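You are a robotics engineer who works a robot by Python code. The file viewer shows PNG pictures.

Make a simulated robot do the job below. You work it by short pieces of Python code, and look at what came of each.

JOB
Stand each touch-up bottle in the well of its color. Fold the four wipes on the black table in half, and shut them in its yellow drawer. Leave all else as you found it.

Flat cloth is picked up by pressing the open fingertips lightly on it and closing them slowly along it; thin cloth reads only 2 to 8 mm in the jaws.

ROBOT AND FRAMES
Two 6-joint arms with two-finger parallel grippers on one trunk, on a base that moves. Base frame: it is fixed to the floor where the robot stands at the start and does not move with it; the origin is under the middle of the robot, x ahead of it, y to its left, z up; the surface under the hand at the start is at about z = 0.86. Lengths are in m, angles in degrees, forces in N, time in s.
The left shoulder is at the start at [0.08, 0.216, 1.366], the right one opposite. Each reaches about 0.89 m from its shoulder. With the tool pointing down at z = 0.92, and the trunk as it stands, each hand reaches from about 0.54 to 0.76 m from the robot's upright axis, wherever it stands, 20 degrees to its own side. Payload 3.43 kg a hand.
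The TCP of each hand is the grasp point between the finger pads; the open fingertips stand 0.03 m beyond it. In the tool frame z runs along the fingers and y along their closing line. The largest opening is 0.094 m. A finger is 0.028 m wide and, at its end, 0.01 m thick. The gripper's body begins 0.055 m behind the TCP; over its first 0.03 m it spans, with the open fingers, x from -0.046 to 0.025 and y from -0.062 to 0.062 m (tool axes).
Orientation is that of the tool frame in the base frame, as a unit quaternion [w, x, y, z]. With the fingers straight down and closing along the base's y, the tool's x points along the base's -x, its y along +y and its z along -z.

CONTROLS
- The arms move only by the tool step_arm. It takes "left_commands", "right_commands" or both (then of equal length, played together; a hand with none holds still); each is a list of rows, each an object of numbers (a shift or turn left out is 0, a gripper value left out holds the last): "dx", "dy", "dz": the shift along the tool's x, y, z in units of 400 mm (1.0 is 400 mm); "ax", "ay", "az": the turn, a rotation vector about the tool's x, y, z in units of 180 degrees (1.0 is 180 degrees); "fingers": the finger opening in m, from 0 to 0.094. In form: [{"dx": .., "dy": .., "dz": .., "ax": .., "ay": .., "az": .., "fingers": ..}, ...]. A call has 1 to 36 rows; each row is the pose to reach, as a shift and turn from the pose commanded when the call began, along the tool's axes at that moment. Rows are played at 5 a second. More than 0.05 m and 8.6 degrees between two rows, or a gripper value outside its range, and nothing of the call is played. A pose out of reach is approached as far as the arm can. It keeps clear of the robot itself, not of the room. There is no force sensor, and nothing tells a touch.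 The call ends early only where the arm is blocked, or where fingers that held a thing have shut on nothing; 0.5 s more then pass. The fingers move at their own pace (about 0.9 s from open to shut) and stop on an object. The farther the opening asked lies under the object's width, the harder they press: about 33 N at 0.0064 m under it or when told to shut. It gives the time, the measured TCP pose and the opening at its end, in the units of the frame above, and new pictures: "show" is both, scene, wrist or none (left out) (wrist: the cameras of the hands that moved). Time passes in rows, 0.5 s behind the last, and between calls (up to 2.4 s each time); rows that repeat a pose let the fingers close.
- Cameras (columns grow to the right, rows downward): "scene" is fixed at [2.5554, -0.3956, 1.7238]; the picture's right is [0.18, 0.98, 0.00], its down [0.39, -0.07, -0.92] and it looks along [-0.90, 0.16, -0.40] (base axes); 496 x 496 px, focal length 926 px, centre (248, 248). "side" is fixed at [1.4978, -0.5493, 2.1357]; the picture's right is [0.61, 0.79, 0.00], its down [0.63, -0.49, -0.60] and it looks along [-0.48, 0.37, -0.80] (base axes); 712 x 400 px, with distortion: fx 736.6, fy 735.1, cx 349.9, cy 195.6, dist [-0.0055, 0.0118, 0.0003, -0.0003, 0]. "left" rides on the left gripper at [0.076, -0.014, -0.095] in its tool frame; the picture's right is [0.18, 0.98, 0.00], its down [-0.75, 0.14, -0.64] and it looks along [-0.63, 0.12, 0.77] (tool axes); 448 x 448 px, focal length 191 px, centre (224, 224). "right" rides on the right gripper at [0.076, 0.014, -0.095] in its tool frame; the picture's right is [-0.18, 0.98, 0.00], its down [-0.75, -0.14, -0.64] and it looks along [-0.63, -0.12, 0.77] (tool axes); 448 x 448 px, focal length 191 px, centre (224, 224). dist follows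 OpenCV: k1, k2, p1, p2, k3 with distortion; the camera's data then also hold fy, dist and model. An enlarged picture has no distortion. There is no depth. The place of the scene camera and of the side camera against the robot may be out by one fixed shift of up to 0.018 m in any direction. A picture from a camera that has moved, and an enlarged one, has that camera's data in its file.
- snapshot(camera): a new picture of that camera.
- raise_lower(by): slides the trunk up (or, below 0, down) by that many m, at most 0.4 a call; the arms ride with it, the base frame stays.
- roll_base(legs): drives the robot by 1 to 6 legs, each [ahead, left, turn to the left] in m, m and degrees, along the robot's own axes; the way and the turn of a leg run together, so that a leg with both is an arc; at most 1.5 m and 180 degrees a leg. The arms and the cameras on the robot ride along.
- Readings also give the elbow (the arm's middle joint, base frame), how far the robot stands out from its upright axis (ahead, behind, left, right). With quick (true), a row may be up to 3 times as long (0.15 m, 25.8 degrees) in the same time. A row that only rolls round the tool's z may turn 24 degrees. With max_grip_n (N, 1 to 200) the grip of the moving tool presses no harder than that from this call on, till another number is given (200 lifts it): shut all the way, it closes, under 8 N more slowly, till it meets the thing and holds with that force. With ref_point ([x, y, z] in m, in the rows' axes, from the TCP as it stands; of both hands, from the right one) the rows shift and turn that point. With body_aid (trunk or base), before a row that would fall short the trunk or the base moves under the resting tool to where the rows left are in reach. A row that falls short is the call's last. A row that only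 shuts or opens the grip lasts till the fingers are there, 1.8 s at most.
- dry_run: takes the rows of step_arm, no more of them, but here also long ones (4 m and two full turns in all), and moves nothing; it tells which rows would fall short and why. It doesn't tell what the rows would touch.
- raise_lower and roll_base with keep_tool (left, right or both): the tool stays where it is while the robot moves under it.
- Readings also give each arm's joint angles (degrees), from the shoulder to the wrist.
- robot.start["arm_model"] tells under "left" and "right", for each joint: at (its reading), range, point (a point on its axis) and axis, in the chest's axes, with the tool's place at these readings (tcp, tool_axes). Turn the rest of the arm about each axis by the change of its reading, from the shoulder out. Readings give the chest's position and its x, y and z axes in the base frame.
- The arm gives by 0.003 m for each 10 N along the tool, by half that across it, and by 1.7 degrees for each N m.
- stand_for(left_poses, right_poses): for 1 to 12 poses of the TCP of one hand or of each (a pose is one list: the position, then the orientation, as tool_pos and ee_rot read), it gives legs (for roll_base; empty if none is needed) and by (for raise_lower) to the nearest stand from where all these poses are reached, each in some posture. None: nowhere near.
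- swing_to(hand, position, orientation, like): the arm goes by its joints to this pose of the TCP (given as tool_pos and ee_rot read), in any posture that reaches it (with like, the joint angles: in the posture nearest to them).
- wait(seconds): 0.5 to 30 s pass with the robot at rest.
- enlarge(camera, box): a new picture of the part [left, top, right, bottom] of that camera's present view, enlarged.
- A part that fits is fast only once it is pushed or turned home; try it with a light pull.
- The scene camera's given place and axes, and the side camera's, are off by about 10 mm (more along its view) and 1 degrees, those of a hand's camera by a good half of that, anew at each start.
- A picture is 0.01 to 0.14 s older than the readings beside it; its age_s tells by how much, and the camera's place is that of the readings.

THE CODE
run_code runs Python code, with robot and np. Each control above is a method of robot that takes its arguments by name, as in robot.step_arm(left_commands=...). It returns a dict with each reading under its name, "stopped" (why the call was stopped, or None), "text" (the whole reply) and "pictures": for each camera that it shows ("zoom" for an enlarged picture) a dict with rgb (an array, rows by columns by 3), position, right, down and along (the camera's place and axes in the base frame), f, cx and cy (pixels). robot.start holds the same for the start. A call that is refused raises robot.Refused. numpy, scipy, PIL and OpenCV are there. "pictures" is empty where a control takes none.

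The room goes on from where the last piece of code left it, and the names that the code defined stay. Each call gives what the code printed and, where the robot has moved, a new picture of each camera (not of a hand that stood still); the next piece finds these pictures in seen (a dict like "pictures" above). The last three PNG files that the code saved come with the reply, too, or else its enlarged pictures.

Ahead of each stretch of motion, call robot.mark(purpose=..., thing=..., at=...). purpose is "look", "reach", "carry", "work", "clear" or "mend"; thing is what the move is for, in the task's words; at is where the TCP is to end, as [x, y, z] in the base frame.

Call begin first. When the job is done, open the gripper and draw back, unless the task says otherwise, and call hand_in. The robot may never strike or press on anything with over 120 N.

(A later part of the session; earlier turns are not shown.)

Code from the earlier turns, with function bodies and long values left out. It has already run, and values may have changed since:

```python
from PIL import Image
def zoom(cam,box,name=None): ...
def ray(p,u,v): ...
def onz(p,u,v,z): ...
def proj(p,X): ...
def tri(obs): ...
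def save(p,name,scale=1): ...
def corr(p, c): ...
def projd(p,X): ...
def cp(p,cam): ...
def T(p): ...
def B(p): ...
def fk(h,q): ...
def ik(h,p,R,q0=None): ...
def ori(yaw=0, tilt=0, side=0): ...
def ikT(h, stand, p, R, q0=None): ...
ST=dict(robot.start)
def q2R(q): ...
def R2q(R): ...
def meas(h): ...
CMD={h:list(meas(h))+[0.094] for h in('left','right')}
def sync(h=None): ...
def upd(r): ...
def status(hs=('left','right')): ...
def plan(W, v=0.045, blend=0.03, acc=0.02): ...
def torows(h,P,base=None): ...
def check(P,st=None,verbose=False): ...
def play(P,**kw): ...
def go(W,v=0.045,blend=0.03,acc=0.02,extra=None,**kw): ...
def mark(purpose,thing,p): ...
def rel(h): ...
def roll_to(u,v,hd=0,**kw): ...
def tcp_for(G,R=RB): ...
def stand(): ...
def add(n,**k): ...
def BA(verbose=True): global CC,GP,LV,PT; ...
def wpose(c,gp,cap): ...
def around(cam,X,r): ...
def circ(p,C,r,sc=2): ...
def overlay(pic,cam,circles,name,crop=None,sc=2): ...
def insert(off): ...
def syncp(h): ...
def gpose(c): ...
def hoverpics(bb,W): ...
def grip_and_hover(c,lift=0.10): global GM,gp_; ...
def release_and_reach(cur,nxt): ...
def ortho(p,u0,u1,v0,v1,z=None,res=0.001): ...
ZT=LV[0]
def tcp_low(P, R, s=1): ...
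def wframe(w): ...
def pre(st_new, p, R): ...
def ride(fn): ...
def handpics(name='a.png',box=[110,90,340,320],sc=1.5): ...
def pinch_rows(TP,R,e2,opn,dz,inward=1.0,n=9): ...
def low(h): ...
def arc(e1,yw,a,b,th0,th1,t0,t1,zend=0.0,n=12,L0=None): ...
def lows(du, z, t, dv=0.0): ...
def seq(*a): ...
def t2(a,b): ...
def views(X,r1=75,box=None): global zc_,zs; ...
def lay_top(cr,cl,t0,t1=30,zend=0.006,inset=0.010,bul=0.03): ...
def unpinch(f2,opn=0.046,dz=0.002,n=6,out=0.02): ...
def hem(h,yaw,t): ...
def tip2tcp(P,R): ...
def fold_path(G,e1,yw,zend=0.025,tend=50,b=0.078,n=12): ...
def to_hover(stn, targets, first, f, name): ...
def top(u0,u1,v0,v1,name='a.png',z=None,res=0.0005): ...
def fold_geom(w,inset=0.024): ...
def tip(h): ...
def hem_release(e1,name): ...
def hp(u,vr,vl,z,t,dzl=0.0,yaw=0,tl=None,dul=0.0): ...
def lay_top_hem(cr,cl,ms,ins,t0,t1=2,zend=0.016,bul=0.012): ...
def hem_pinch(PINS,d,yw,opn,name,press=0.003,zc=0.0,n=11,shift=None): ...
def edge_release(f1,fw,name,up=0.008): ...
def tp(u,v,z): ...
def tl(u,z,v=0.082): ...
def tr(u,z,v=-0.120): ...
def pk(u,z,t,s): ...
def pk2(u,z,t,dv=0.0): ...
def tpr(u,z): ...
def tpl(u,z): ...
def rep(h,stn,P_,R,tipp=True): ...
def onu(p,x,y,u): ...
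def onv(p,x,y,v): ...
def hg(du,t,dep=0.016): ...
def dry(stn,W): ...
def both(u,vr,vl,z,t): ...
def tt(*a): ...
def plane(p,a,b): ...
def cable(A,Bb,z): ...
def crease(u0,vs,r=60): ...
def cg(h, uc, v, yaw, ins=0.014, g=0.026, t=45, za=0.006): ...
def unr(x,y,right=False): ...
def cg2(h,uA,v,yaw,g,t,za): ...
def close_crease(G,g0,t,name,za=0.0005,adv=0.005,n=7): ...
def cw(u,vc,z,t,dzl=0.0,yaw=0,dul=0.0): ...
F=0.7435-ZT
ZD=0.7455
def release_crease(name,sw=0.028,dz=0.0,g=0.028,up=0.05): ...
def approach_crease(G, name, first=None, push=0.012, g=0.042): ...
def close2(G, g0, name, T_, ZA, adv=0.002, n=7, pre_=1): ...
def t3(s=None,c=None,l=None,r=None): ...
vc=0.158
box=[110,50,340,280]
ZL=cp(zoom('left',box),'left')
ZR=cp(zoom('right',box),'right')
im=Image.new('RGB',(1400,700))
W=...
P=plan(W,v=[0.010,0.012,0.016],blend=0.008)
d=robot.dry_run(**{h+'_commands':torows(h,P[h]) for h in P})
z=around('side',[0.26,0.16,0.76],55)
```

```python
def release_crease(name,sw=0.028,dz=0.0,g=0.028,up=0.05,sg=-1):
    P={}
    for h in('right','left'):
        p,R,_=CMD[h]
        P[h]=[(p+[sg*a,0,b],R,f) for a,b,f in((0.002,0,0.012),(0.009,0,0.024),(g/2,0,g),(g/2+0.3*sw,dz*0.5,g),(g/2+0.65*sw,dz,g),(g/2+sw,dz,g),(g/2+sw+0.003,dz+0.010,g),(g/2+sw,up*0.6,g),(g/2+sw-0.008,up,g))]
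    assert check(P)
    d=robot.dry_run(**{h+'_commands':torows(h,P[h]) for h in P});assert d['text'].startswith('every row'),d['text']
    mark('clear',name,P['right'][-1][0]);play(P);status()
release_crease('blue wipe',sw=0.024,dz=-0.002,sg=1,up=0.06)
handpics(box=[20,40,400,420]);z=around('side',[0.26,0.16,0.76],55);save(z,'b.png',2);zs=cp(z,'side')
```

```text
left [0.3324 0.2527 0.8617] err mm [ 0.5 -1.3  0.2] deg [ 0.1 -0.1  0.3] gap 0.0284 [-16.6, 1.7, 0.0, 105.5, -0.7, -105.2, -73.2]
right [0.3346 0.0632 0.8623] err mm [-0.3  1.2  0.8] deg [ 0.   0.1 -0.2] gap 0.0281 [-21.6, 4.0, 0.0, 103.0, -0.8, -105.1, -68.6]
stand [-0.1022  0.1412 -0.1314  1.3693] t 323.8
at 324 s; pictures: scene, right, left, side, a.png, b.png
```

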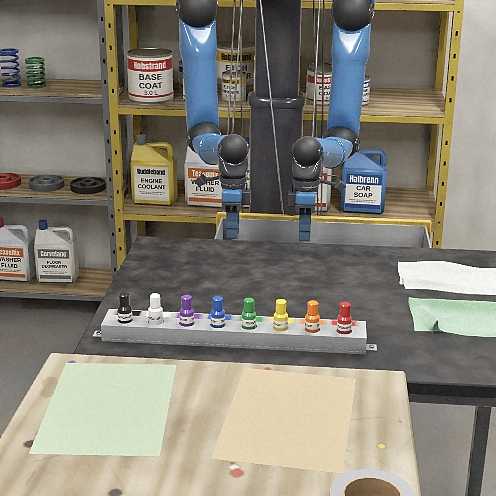

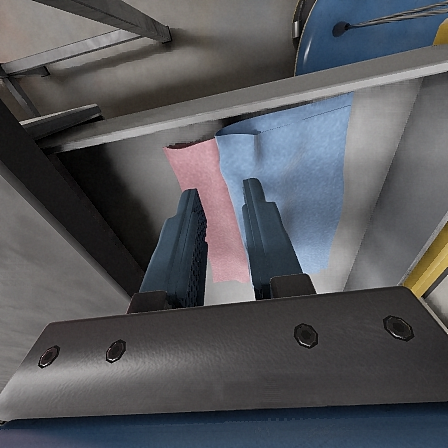

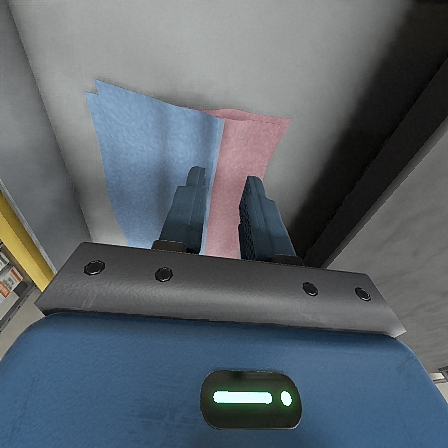

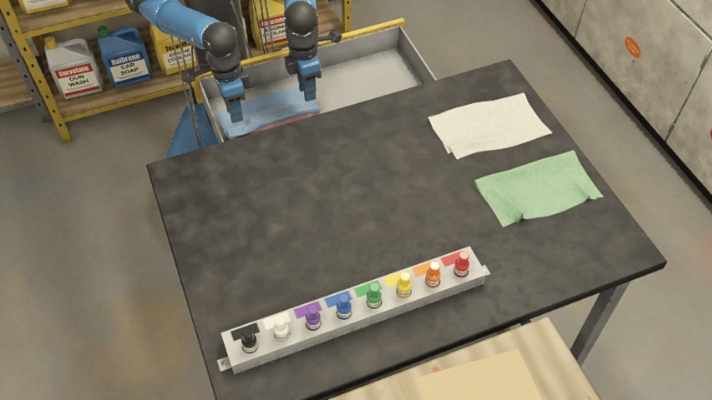

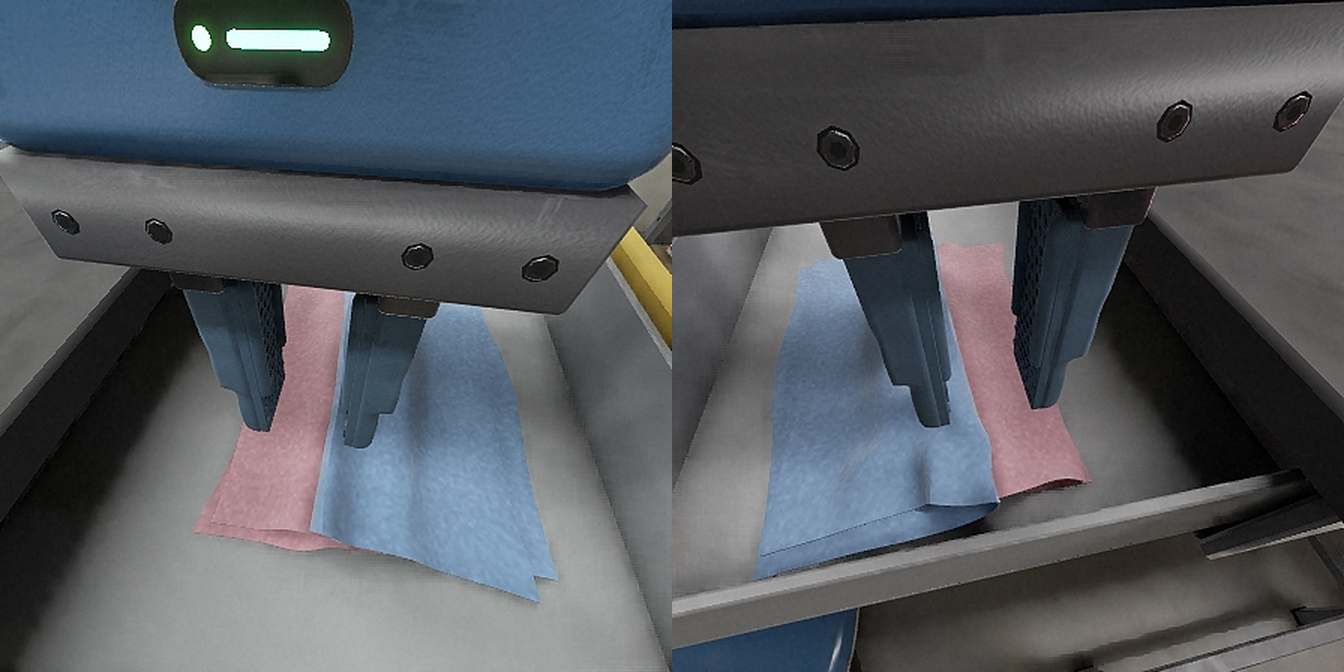

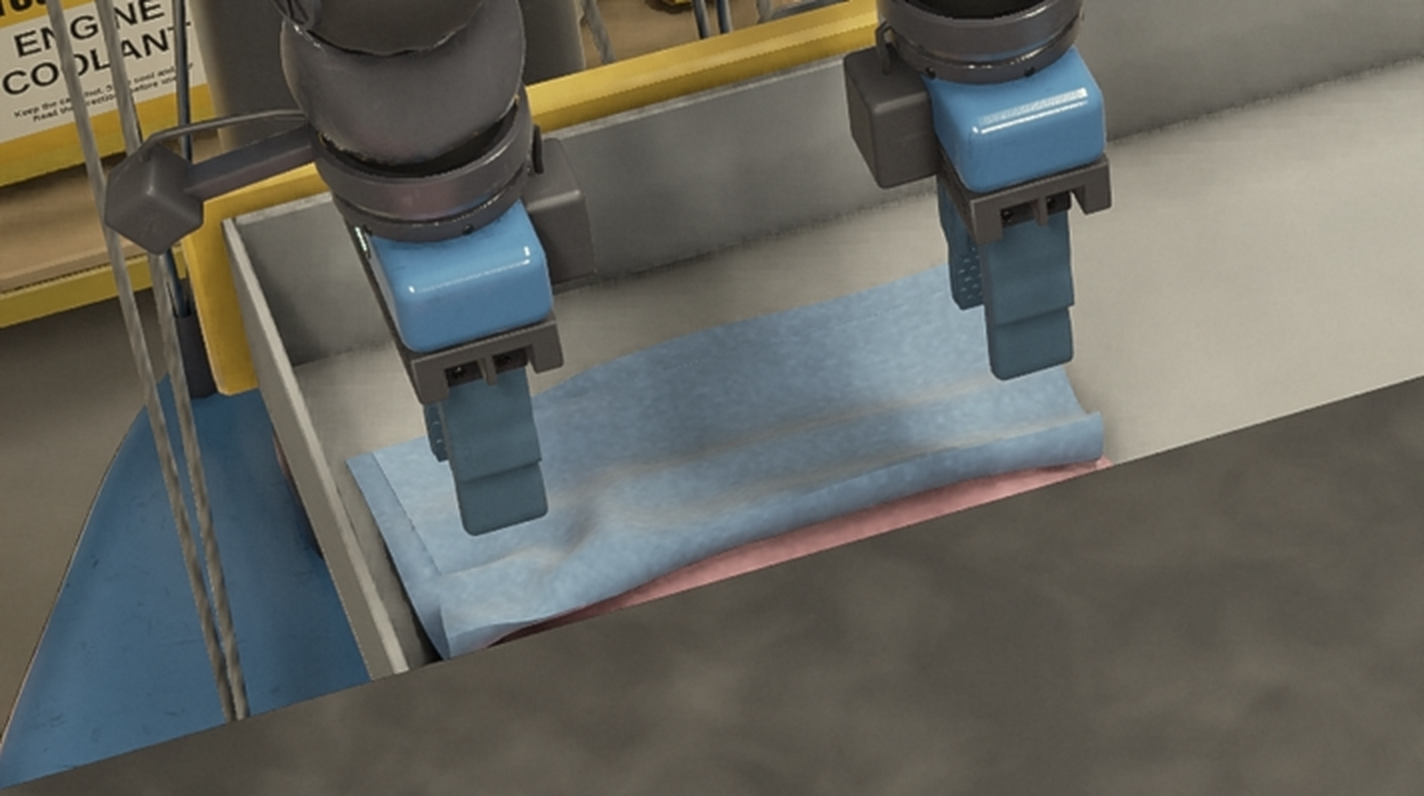

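```python
q0={h:ST[h+'_joint angles'] for h in('left','right')}
cz=stand()[3]
for su in(-0.10,-0.085):
    stn=(su,0.452,0,cz)
    print(su,[rep(h,stn,*cg2(h,u,v,2,0.042,10,0)[:2],tipp=False) for h,u,v in(('right',0.562,0.507),('left',0.570,0.70))])
    Wt=seq(both(0.47,0.44,0.63,ZT+0.16,28),both(0.385,0.36,0.55,ZT+0.158,30),both(0.232,0.345,0.535,ZT+F+0.18,15),both(0.203,0.345,0.535,ZT+F+0.142,7),both(0.2,0.345,0.535,ZT+F+0.108,3),both(0.3,0.345,0.535,ZT+F+0.02,3))
    print(dry(stn,Wt)[:200])
for c_ in(1.37,1.31,1.27,1.23):
    for t in(10,18,25):
        stn=(0.01,0.62,0,c_)
        print(c_,t,[rep(h,stn,*cg2(h,u,v,2,0.042,t,0)[:2],tipp=False) for h,u,v in(('right',0.774,0.523),('left',0.783,0.712))])
top(0.50,0.94,0.42,0.80,'a.png',z=ZT+0.004,res=0.0005)
```

```text
-0.1 ['[-26  55  24  -4 -70 -65] e0 el(0.37,1.19)', '[  3  38  57   0 -85 -91] e0 el(0.33,1.11)']
every row is in reach
-0.085 ['[-26  49  37  -4 -77 -65] e0 el(0.35,1.16)', '[  3  35  63   0 -87 -91] e0 el(0.32,1.09)']
every row is in reach
1.37 10 ['[-10  61  12  -2 -58 -81] e34 el(0.41,1.23)', '[-10  61  12  -2 -57 -77] e41 el(0.41,1.23)']
1.37 18 ['[-10  60  12  -3 -53 -80] e13 el(0.41,1.22)', '[-11  60  12  -5 -52 -75] e21 el(0.41,1.22)']
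1.37 25 ['[-11  52  27  -5 -55 -79] e0 el(0.38,1.18)', '[-12  59  12  -8 -47 -72] e4 el(0.40,1.22)']
1.31 10 ['[-10  66  12  -1 -65 -82] e18 el(0.42,1.20)', '[-10  66  12  -2 -64 -77] e25 el(0.42,1.20)']
1.31 18 ['[-10  59  27  -3 -68 -81] e0 el(0.40,1.15)', '[-11  66  12  -5 -60 -75] e3 el(0.42,1.19)']
1.31 25 ['[-11  48  46  -4 -69 -81] e0 el(0.37,1.10)', '[-12  52  39  -6 -67 -75] e0 el(0.38,1.12)']
1.27 10 ['[-10  70  12  -1 -70 -82] e9 el(0.43,1.18)', '[-10  70  12  -2 -69 -77] e16 el(0.43,1.18)']
1.27 18 ['[-10  57  38  -3 -77 -81] e0 el(0.40,1.10)', '[-11  61  29  -4 -73 -76] e0 el(0.41,1.13)']
1.27 25 ['[-11  49  53  -4 -76 -81] e0 el(0.37,1.06)', '[-12  51  47  -6 -74 -76] e0 el(0.38,1.07)']
1.23 10 ['[-10  73  12  -1 -75 -82] e3 el(0.43,1.16)', '[-10  73  12  -2 -74 -77] e10 el(0.43,1.16)']
1.23 18 ['[-10  57  45  -3 -84 -82] e0 el(0.40,1.06)', '[-11  60  38  -4 -81 -77] e0 el(0.41,1.08)']
1.23 25 ['[-11  50  57  -4 -83 -81] e0 el(0.38,1.02)', '[-12  52  52  -6 -80 -77] e0 el(0.38,1.04)']
at 324 s; pictures: scene, side, a.png
```

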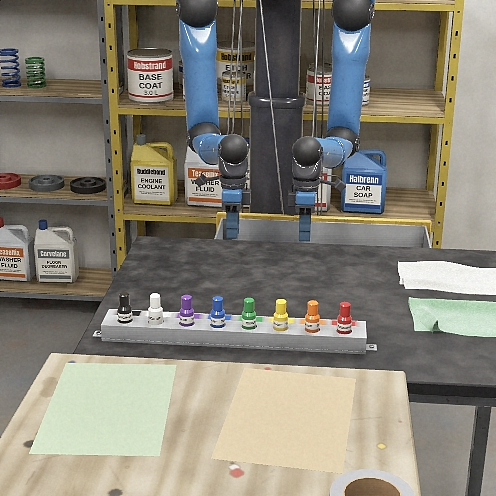

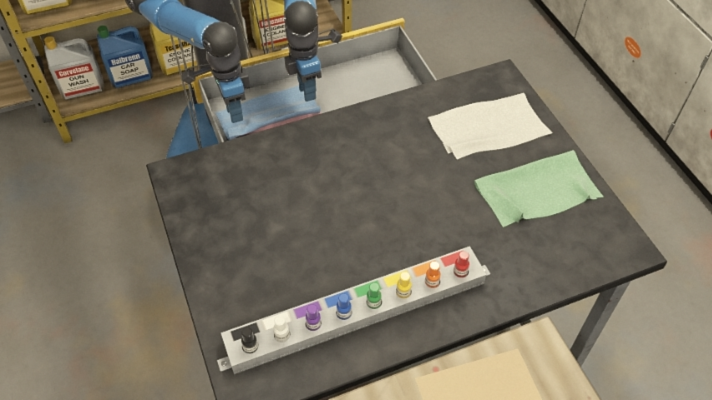

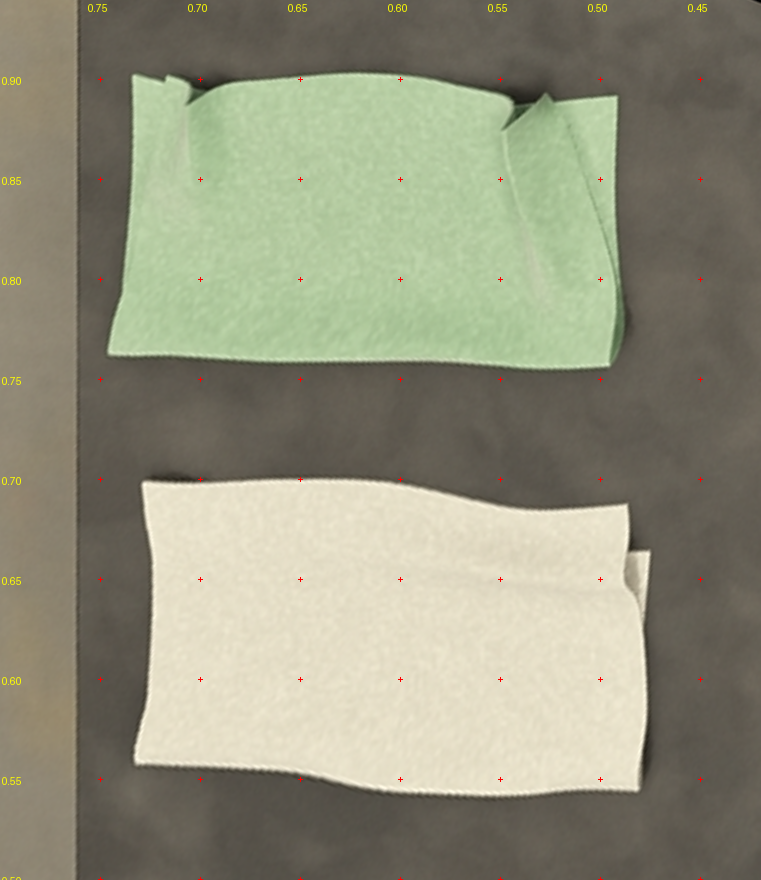

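```python
GW={'right':(0.5455,0.507,1),'left':(0.557,0.700,2)}
stn=(-0.085,0.452,0,cz)
tg={h:cg2(h,GW[h][0]-0.05,GW[h][1],GW[h][2],0.042,16,0.04)[:2] for h in GW}
first={h:[(tip2tcp([0.36,CMD[h][0][1]+0.04,ZT+0.035],hem(h,0,14)),hem(h,0,14),0.034)] for h in GW}
mark('reach','white wipe',tg['right'][0])
to_hover(stn,tg,first,0.042,'white wipe')
handpics(box=[110,90,340,320])
print(np.round(crease(0.55,[0.685,0.70,0.715]),4))
```

```text
right rows 8 worst 0.0 min [ -31.    4.    0.   77.   -8. -105.  -68.] max [-23.  30.   0. 110.  -2. -93. -62.] elbow z 1.011
left rows 8 worst 0.0 min [ -15.    0.    0.   92.   -3. -105.  -92.] max [  4.  21.   0. 117.   0. -97. -75.] elbow z 1.007
{'right': array([0.4904, 0.195 , 0.9364]), 'left': array([0.5023, 0.3882, 0.9364])}
left [0.52   0.7012 0.9361] err mm [ 1.1 -1.2 -0.3] deg [-0.   0.2 -0.1] gap 0.0424 [3.6, 20.8, 0.0, 92.2, 0.4, -97.2, -91.6]
right [0.5078 0.5096 0.9377] err mm [0.6 0.4 1.3] deg [-0.1  0.2 -0.3] gap 0.0432 [-30.6, 30.7, 0.0, 76.5, -7.8, -93.4, -61.6]
stand [-0.0852  0.4549 -0.066   1.3693] t 329.1
[[0.5535 0.685  0.0008]
 [0.5566 0.7    0.0033]
 [0.5588 0.715  0.0056]]
at 329 s; pictures: scene, right, left, side, a.png
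```

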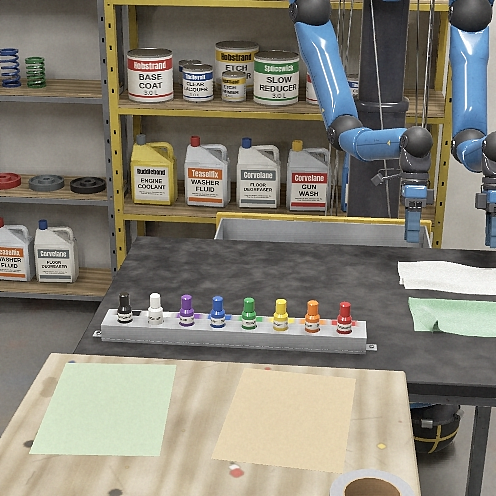

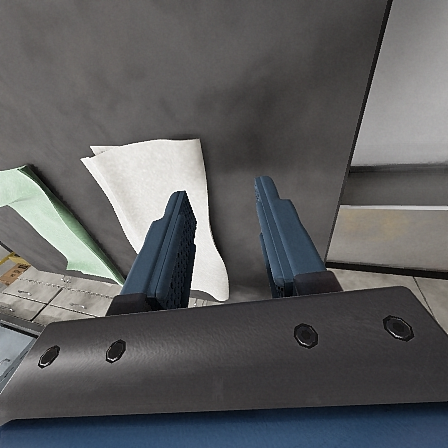

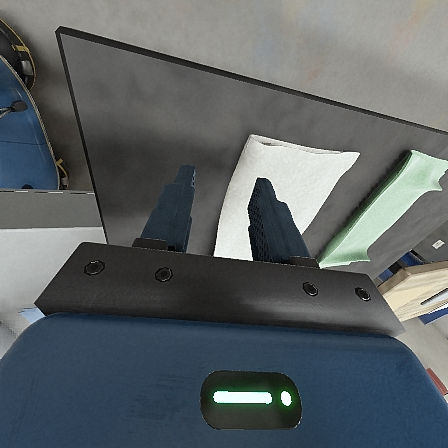

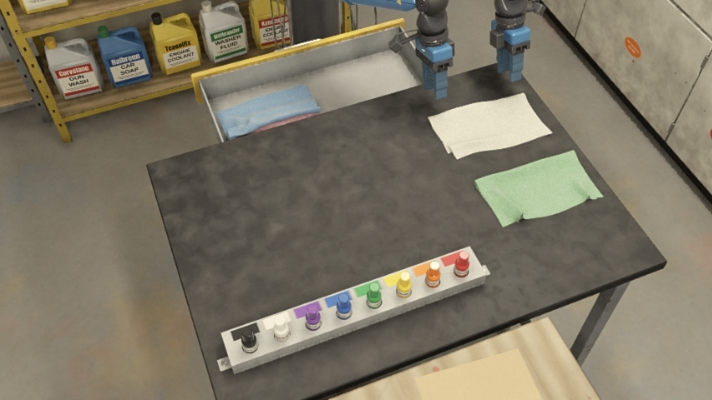

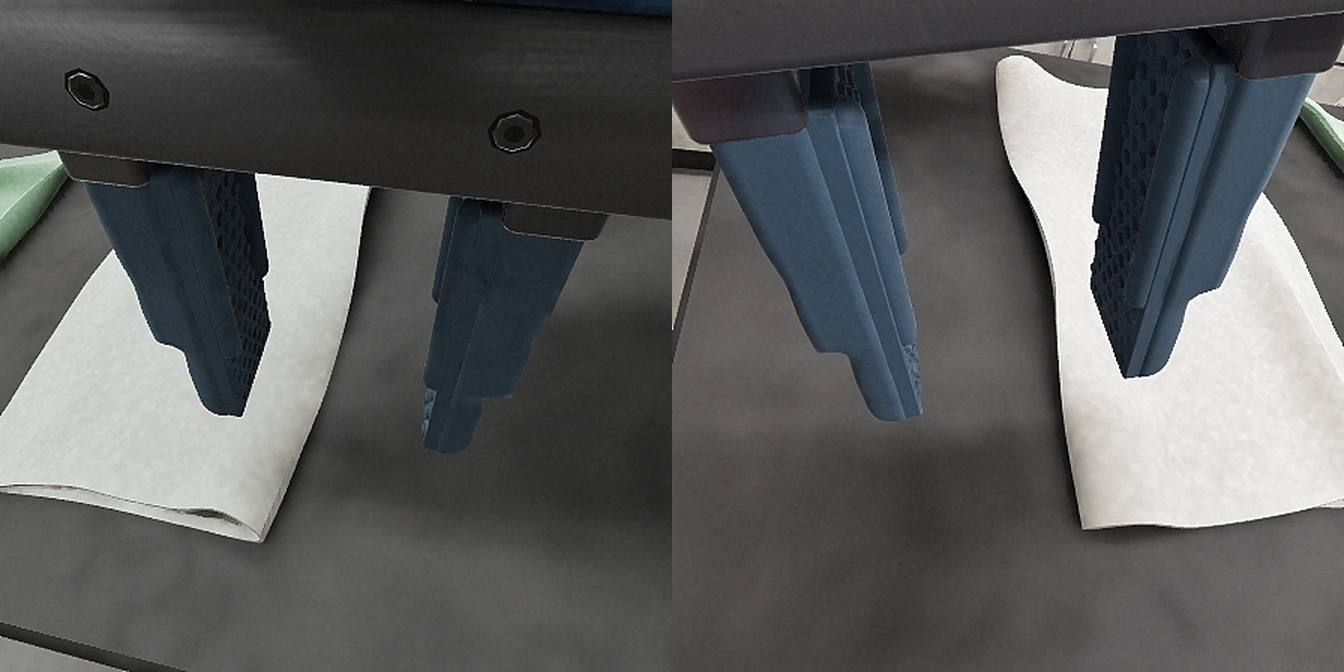

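```python
for h in GW: syncp(h)
push=0.014
W={h:[cg2(h,GW[h][0]-0.012,GW[h][1],GW[h][2],0.042,15,0.018),cg2(h,GW[h][0]-0.008,GW[h][1],GW[h][2],0.042,15,0.0005),cg2(h,GW[h][0]+push,GW[h][1],GW[h][2],0.042,12,0.0)] for h in GW}
P=plan(W,v=[0.025,0.010,0.007],blend=[0.01,0.002,0]);assert check(P,verbose=True)
mark('reach','white wipe',W['right'][-1][0]);play(P);status()
G2={h:(GW[h][0]+push,GW[h][1],GW[h][2]) for h in GW}
handpics(box=[140,100,320,280]);views([0.59,0.60,ZT],55)
```

```text
right rows 8 worst 0.0 min [-30.  32.   0.  43.  -8. -91. -64.] max [-27.  45.   0.  73.  -5. -78. -62.] elbow z 1.082
left rows 8 worst 0.0 min [  3.  22.   0.  65.   0. -95. -91.] max [  3.  33.   0.  89.   0. -86. -91.] elbow z 1.048
left [0.5844 0.7001 0.8962] err mm [-0.9 -0.4  0.7] deg [-0.2  0.  -0.3] gap 0.0424 [3.2, 33.1, 0.0, 65.4, 0.4, -86.7, -91.3]
right [0.5734 0.5064 0.8961] err mm [-0.4 -0.8  0.6] deg [-0.   0.1 -0.3] gap 0.0408 [-26.6, 45.3, 0.0, 43.5, -5.3, -78.0, -63.6]
stand [-0.086   0.454  -0.0771  1.3693] t 331.6
at 332 s; pictures: scene, right, left, side, a.png, b.png, c.png
```

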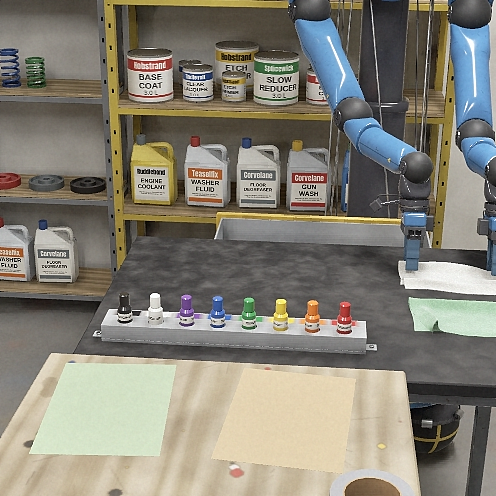

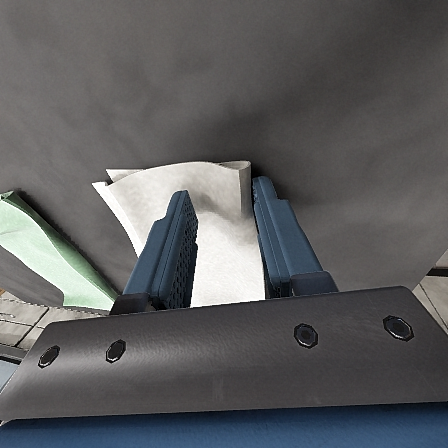

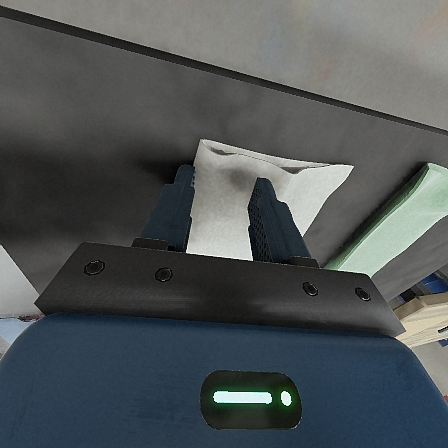

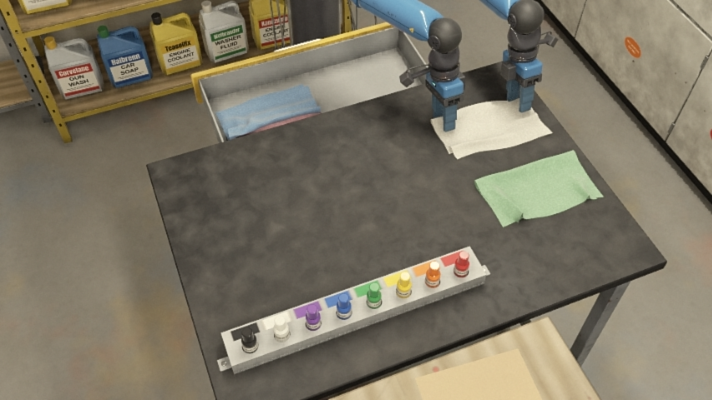

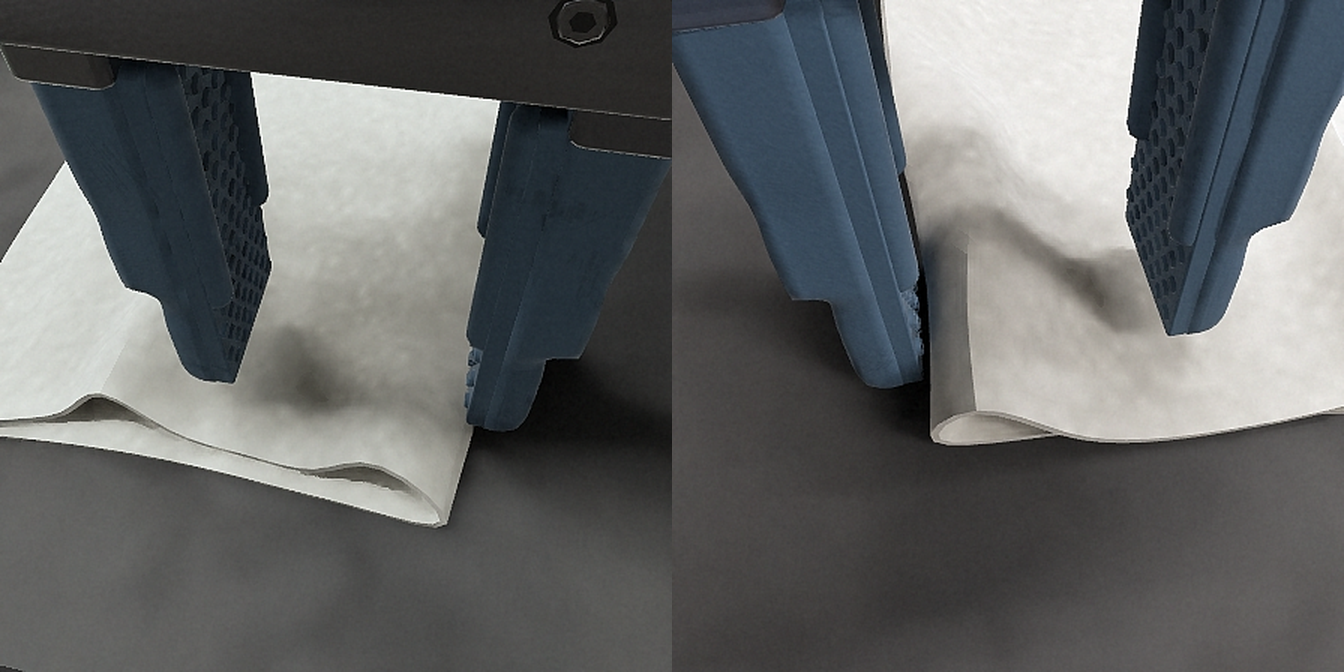

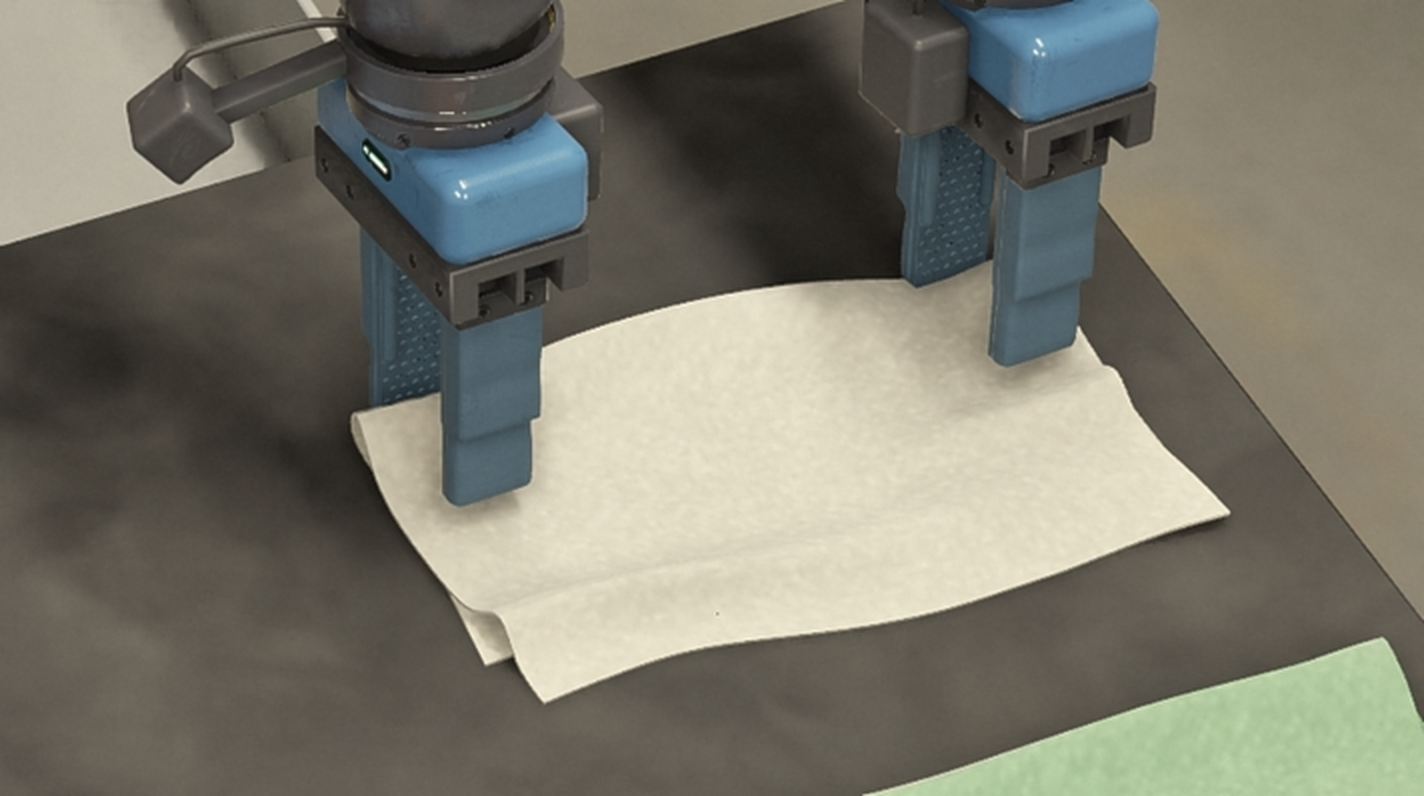

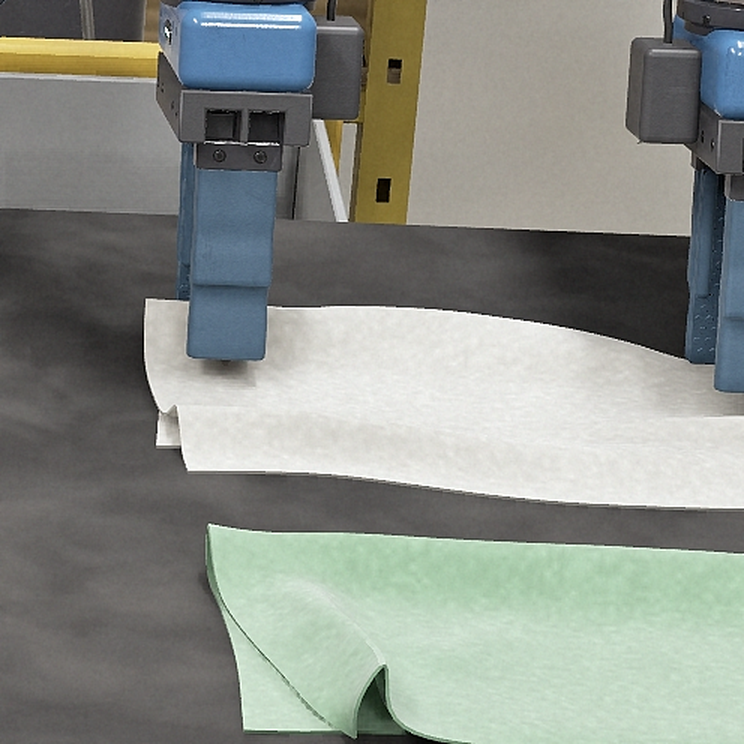

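```python
T_={'right':4,'left':2};ZA={'right':(-0.0015,0.001),'left':(-0.0018,0.0005)}
print([rep(h,stand(),*cg2(h,*G2[h],0.042,T_[h],0)[:2],tipp=False) for h in G2])
P={h:[cg2(h,*G2[h],0.042,(12+T_[h])/2,-0.0005)] for h in G2};n=9
for h in G2:
    u,v,yw_=G2[h];P[h].append(cg2(h,u,v,yw_,0.042,T_[h],ZA[h][0]))
    for s in np.linspace(0,1,n+1)[1:]:
        g=0.042+(0.004-0.042)*s;p,R,_=cg2(h,u+0.002*s,v,yw_,g,T_[h],ZA[h][0]+(ZA[h][1]-ZA[h][0])*s);P[h].append((p,R,float(g) if s<1 else 0.0))
    P[h].append((p,R,0.0))
assert check(P,verbose=True)
mark('work','white wipe',P['right'][-1][0]);play(P);status()
handpics(box=[110,90,340,320]);views([0.59,0.60,ZT],55)
```

```text
['[-25  61  12  -2 -69 -65] e2 el(0.38,1.23)', '[  3  43  49   0 -89 -91] e0 el(0.35,1.13)']
right rows 12 worst 6.1 min [-26.  51.   0.   2.  -3. -76. -65.] max [-25.  65.   0.  33.  -2. -64. -64.] elbow z 1.17
left rows 12 worst 0.0 min [  3.  38.   0.  48.   0. -93. -91.] max [  3.  43.   0.  58.   0. -88. -91.] elbow z 1.105
Traceback (most recent call last):
  File "code132", line 9, in <module>
    assert check(P,verbose=True)
           ~~~~~^^^^^^^^^^^^^^^^
AssertionError
at 332 s; pictures: none, as the robot has not moved
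```

```python
T_={'right':8,'left':2};ZA={'right':(-0.0015,0.001),'left':(-0.0018,0.0005)}
P={h:[cg2(h,*G2[h],0.042,(12+T_[h])/2,-0.0005)] for h in G2};n=9
for h in G2:
    u,v,yw_=G2[h];P[h].append(cg2(h,u,v,yw_,0.042,T_[h],ZA[h][0]))
    for s in np.linspace(0,1,n+1)[1:]:
        g=0.042+(0.004-0.042)*s;p,R,_=cg2(h,u+0.002*s,v,yw_,g,T_[h],ZA[h][0]+(ZA[h][1]-ZA[h][0])*s);P[h].append((p,R,float(g) if s<1 else 0.0))
    P[h].append((p,R,0.0))
assert check(P,verbose=True)
d=robot.dry_run(**{h+'_commands':torows(h,P[h]) for h in P});assert d['text'].startswith('every row'),d['text']
mark('work','white wipe',P['right'][-1][0]);play(P);status()
handpics(box=[110,90,340,320]);views([0.59,0.60,ZT],55)
```

```text
right rows 12 worst 0.0 min [-27.  45.   0.  32.  -4. -81. -65.] max [-26.  51.   0.  43.  -3. -76. -64.] elbow z 1.142
left rows 12 worst 0.0 min [  3.  38.   0.  48.   0. -93. -91.] max [  3.  43.   0.  58.   0. -88. -91.] elbow z 1.105
left [0.5734 0.6985 0.8927] err mm [-0.5 -1.5  0.4] deg [ 0.2 -0.  -0.3] gap 0.0024 [2.9, 38.1, 0.0, 56.9, -0.1, -92.9, -91.1]
right [0.5597 0.5059 0.8945] err mm [ 0.4 -1.1  1.8] deg [ 0.1 -0.3 -0.4] gap 0.0024 [-26.5, 44.9, 0.0, 44.3, -3.5, -81.8, -63.9]
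stand [-0.0857  0.454  -0.0841  1.3693] t 334.1
at 334 s; pictures: scene, right, left, side, a.png, b.png, c.png
```

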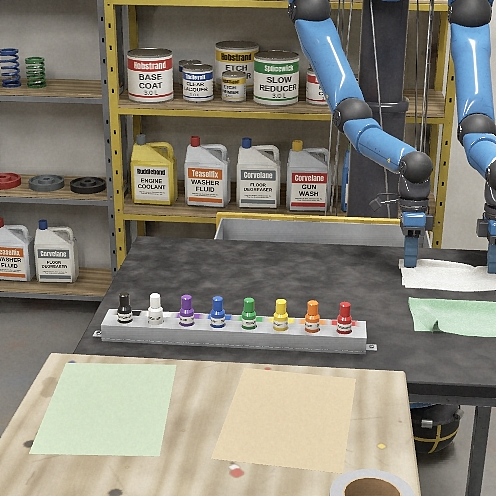

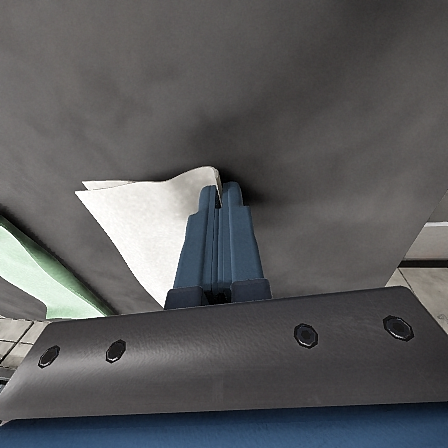

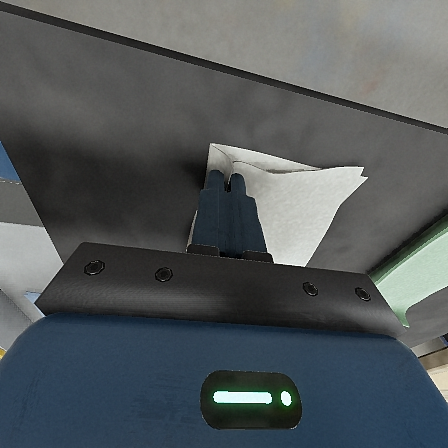

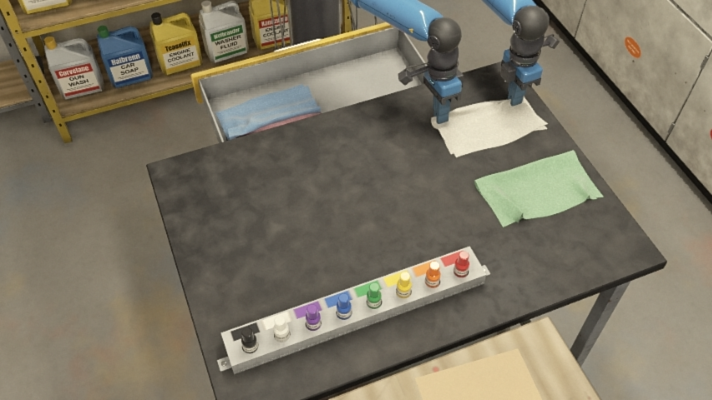

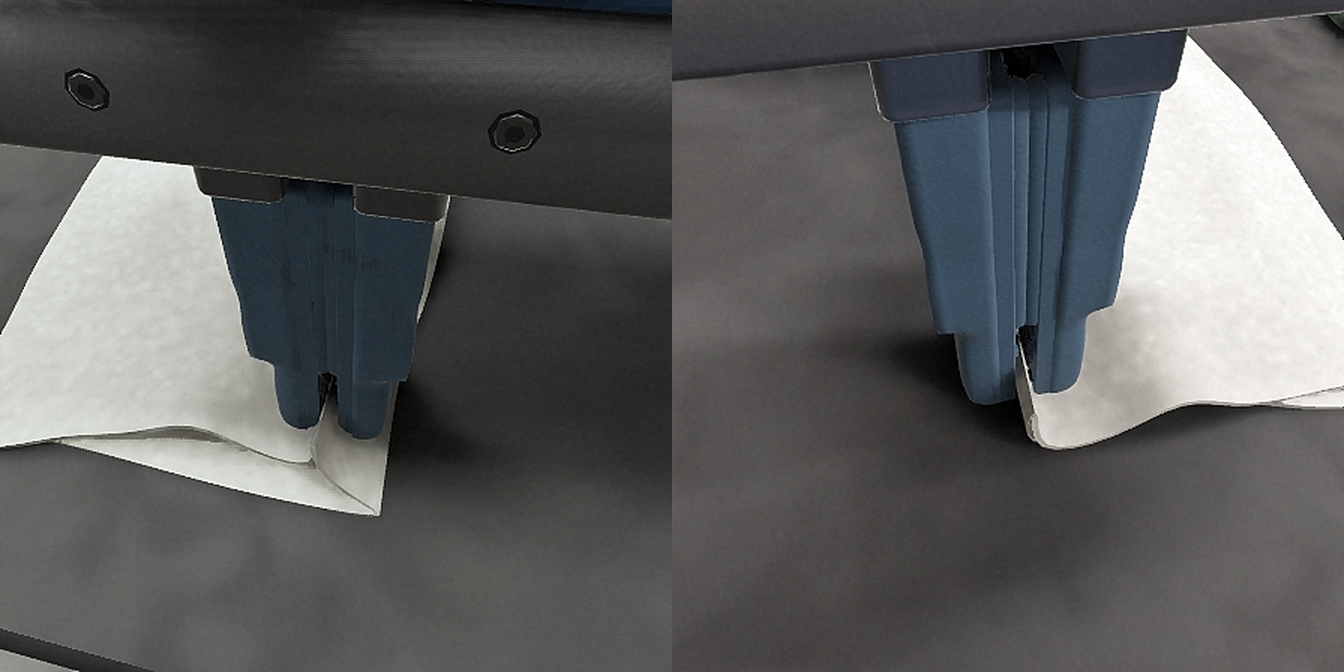

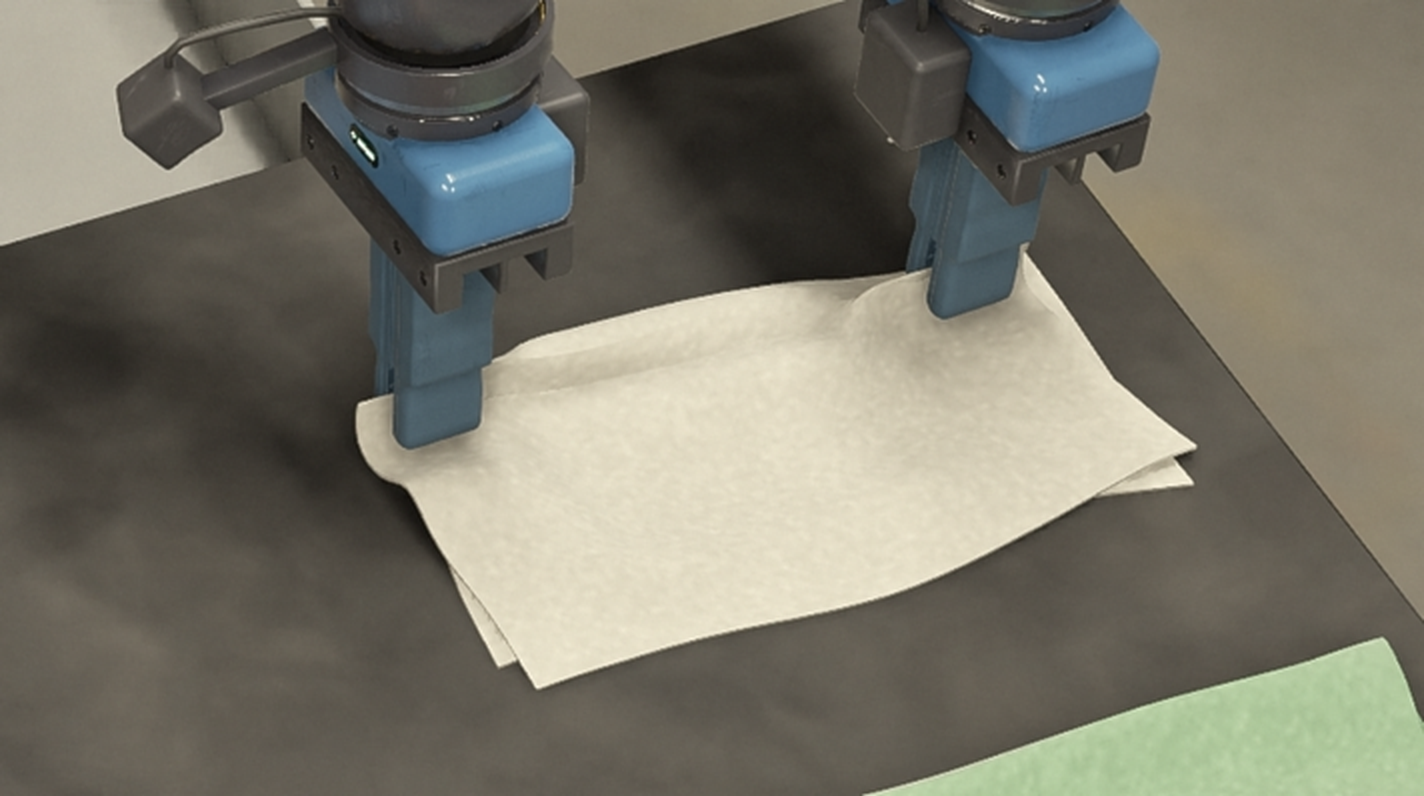

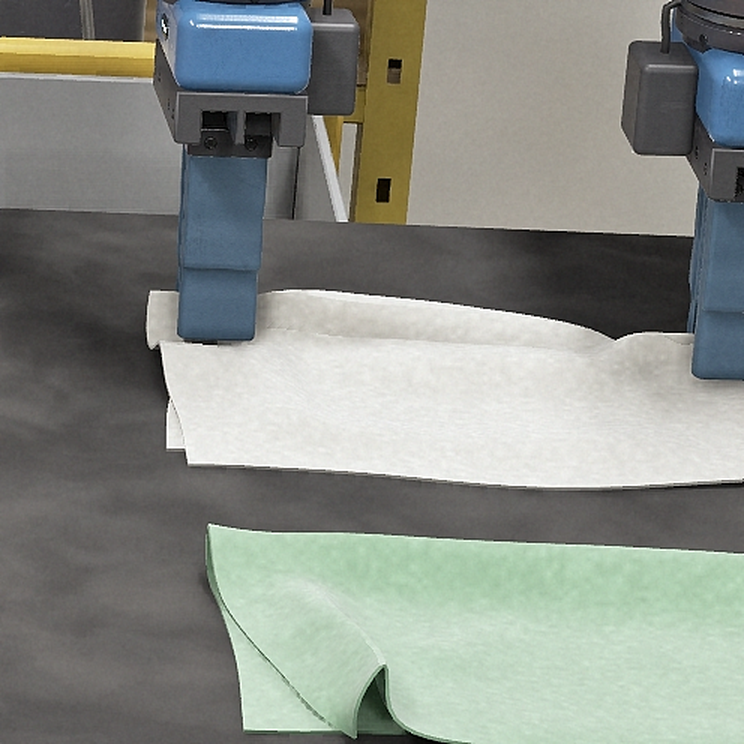

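```python
for h in('left','right'): print(tip(h)-[0,0,ZT])
OFF=(-0.0965,0.0965)
W=seq(cw(0.564,0.6035,0.02,8,dul=0.011,yaw=1.5),cw(0.58,0.595,0.11,24,dul=0.006,yaw=1),cw(0.565,0.575,0.165,29),cw(0.47,0.48,0.165,29))
P=plan(W,v=[0.01,0.025,0.03,0.03],blend=0.03);assert check(P,verbose=True)
d=robot.dry_run(**{h+'_commands':torows(h,P[h]) for h in P});assert d['text'].startswith('every row'),d['text']
mark('carry','white wipe',W['right'][-1][0]);play(P);status()
views([0.47,0.48,ZT+0.08],80);handpics(box=[110,50,340,280])
```

```text
[0.575  0.7001 0.0006]
[0.5635 0.507  0.0013]
right rows 15 worst 0.0 min [ -28.   17.    0.   44.  -13. -108.  -74.] max [-22.  45.   0. 118.  -3. -82. -64.] elbow z 1.033
left rows 15 worst 0.0 min [ -14.   15.    0.   59.   -7. -108.  -91.] max [  3.  37.   0. 122.   1. -93. -80.] elbow z 1.028
left [0.4554 0.576  1.0536] err mm [-0.1 -0.5  0.6] deg [0.3 0.4 0. ] gap 0.0024 [-14.5, 14.9, 0.0, 121.6, -7.6, -108.6, -79.7]
right [0.4551 0.3831 1.0534] err mm [-0.3 -0.4  0.4] deg [ 0.2  0.5 -0.2] gap 0.0024 [-21.8, 17.0, 0.0, 118.4, -10.7, -108.2, -74.0]
stand [-0.0854  0.4541 -0.0771  1.3693] t 337.6
at 339 s; pictures: scene, right, left, side, b.png, c.png, a.png
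```

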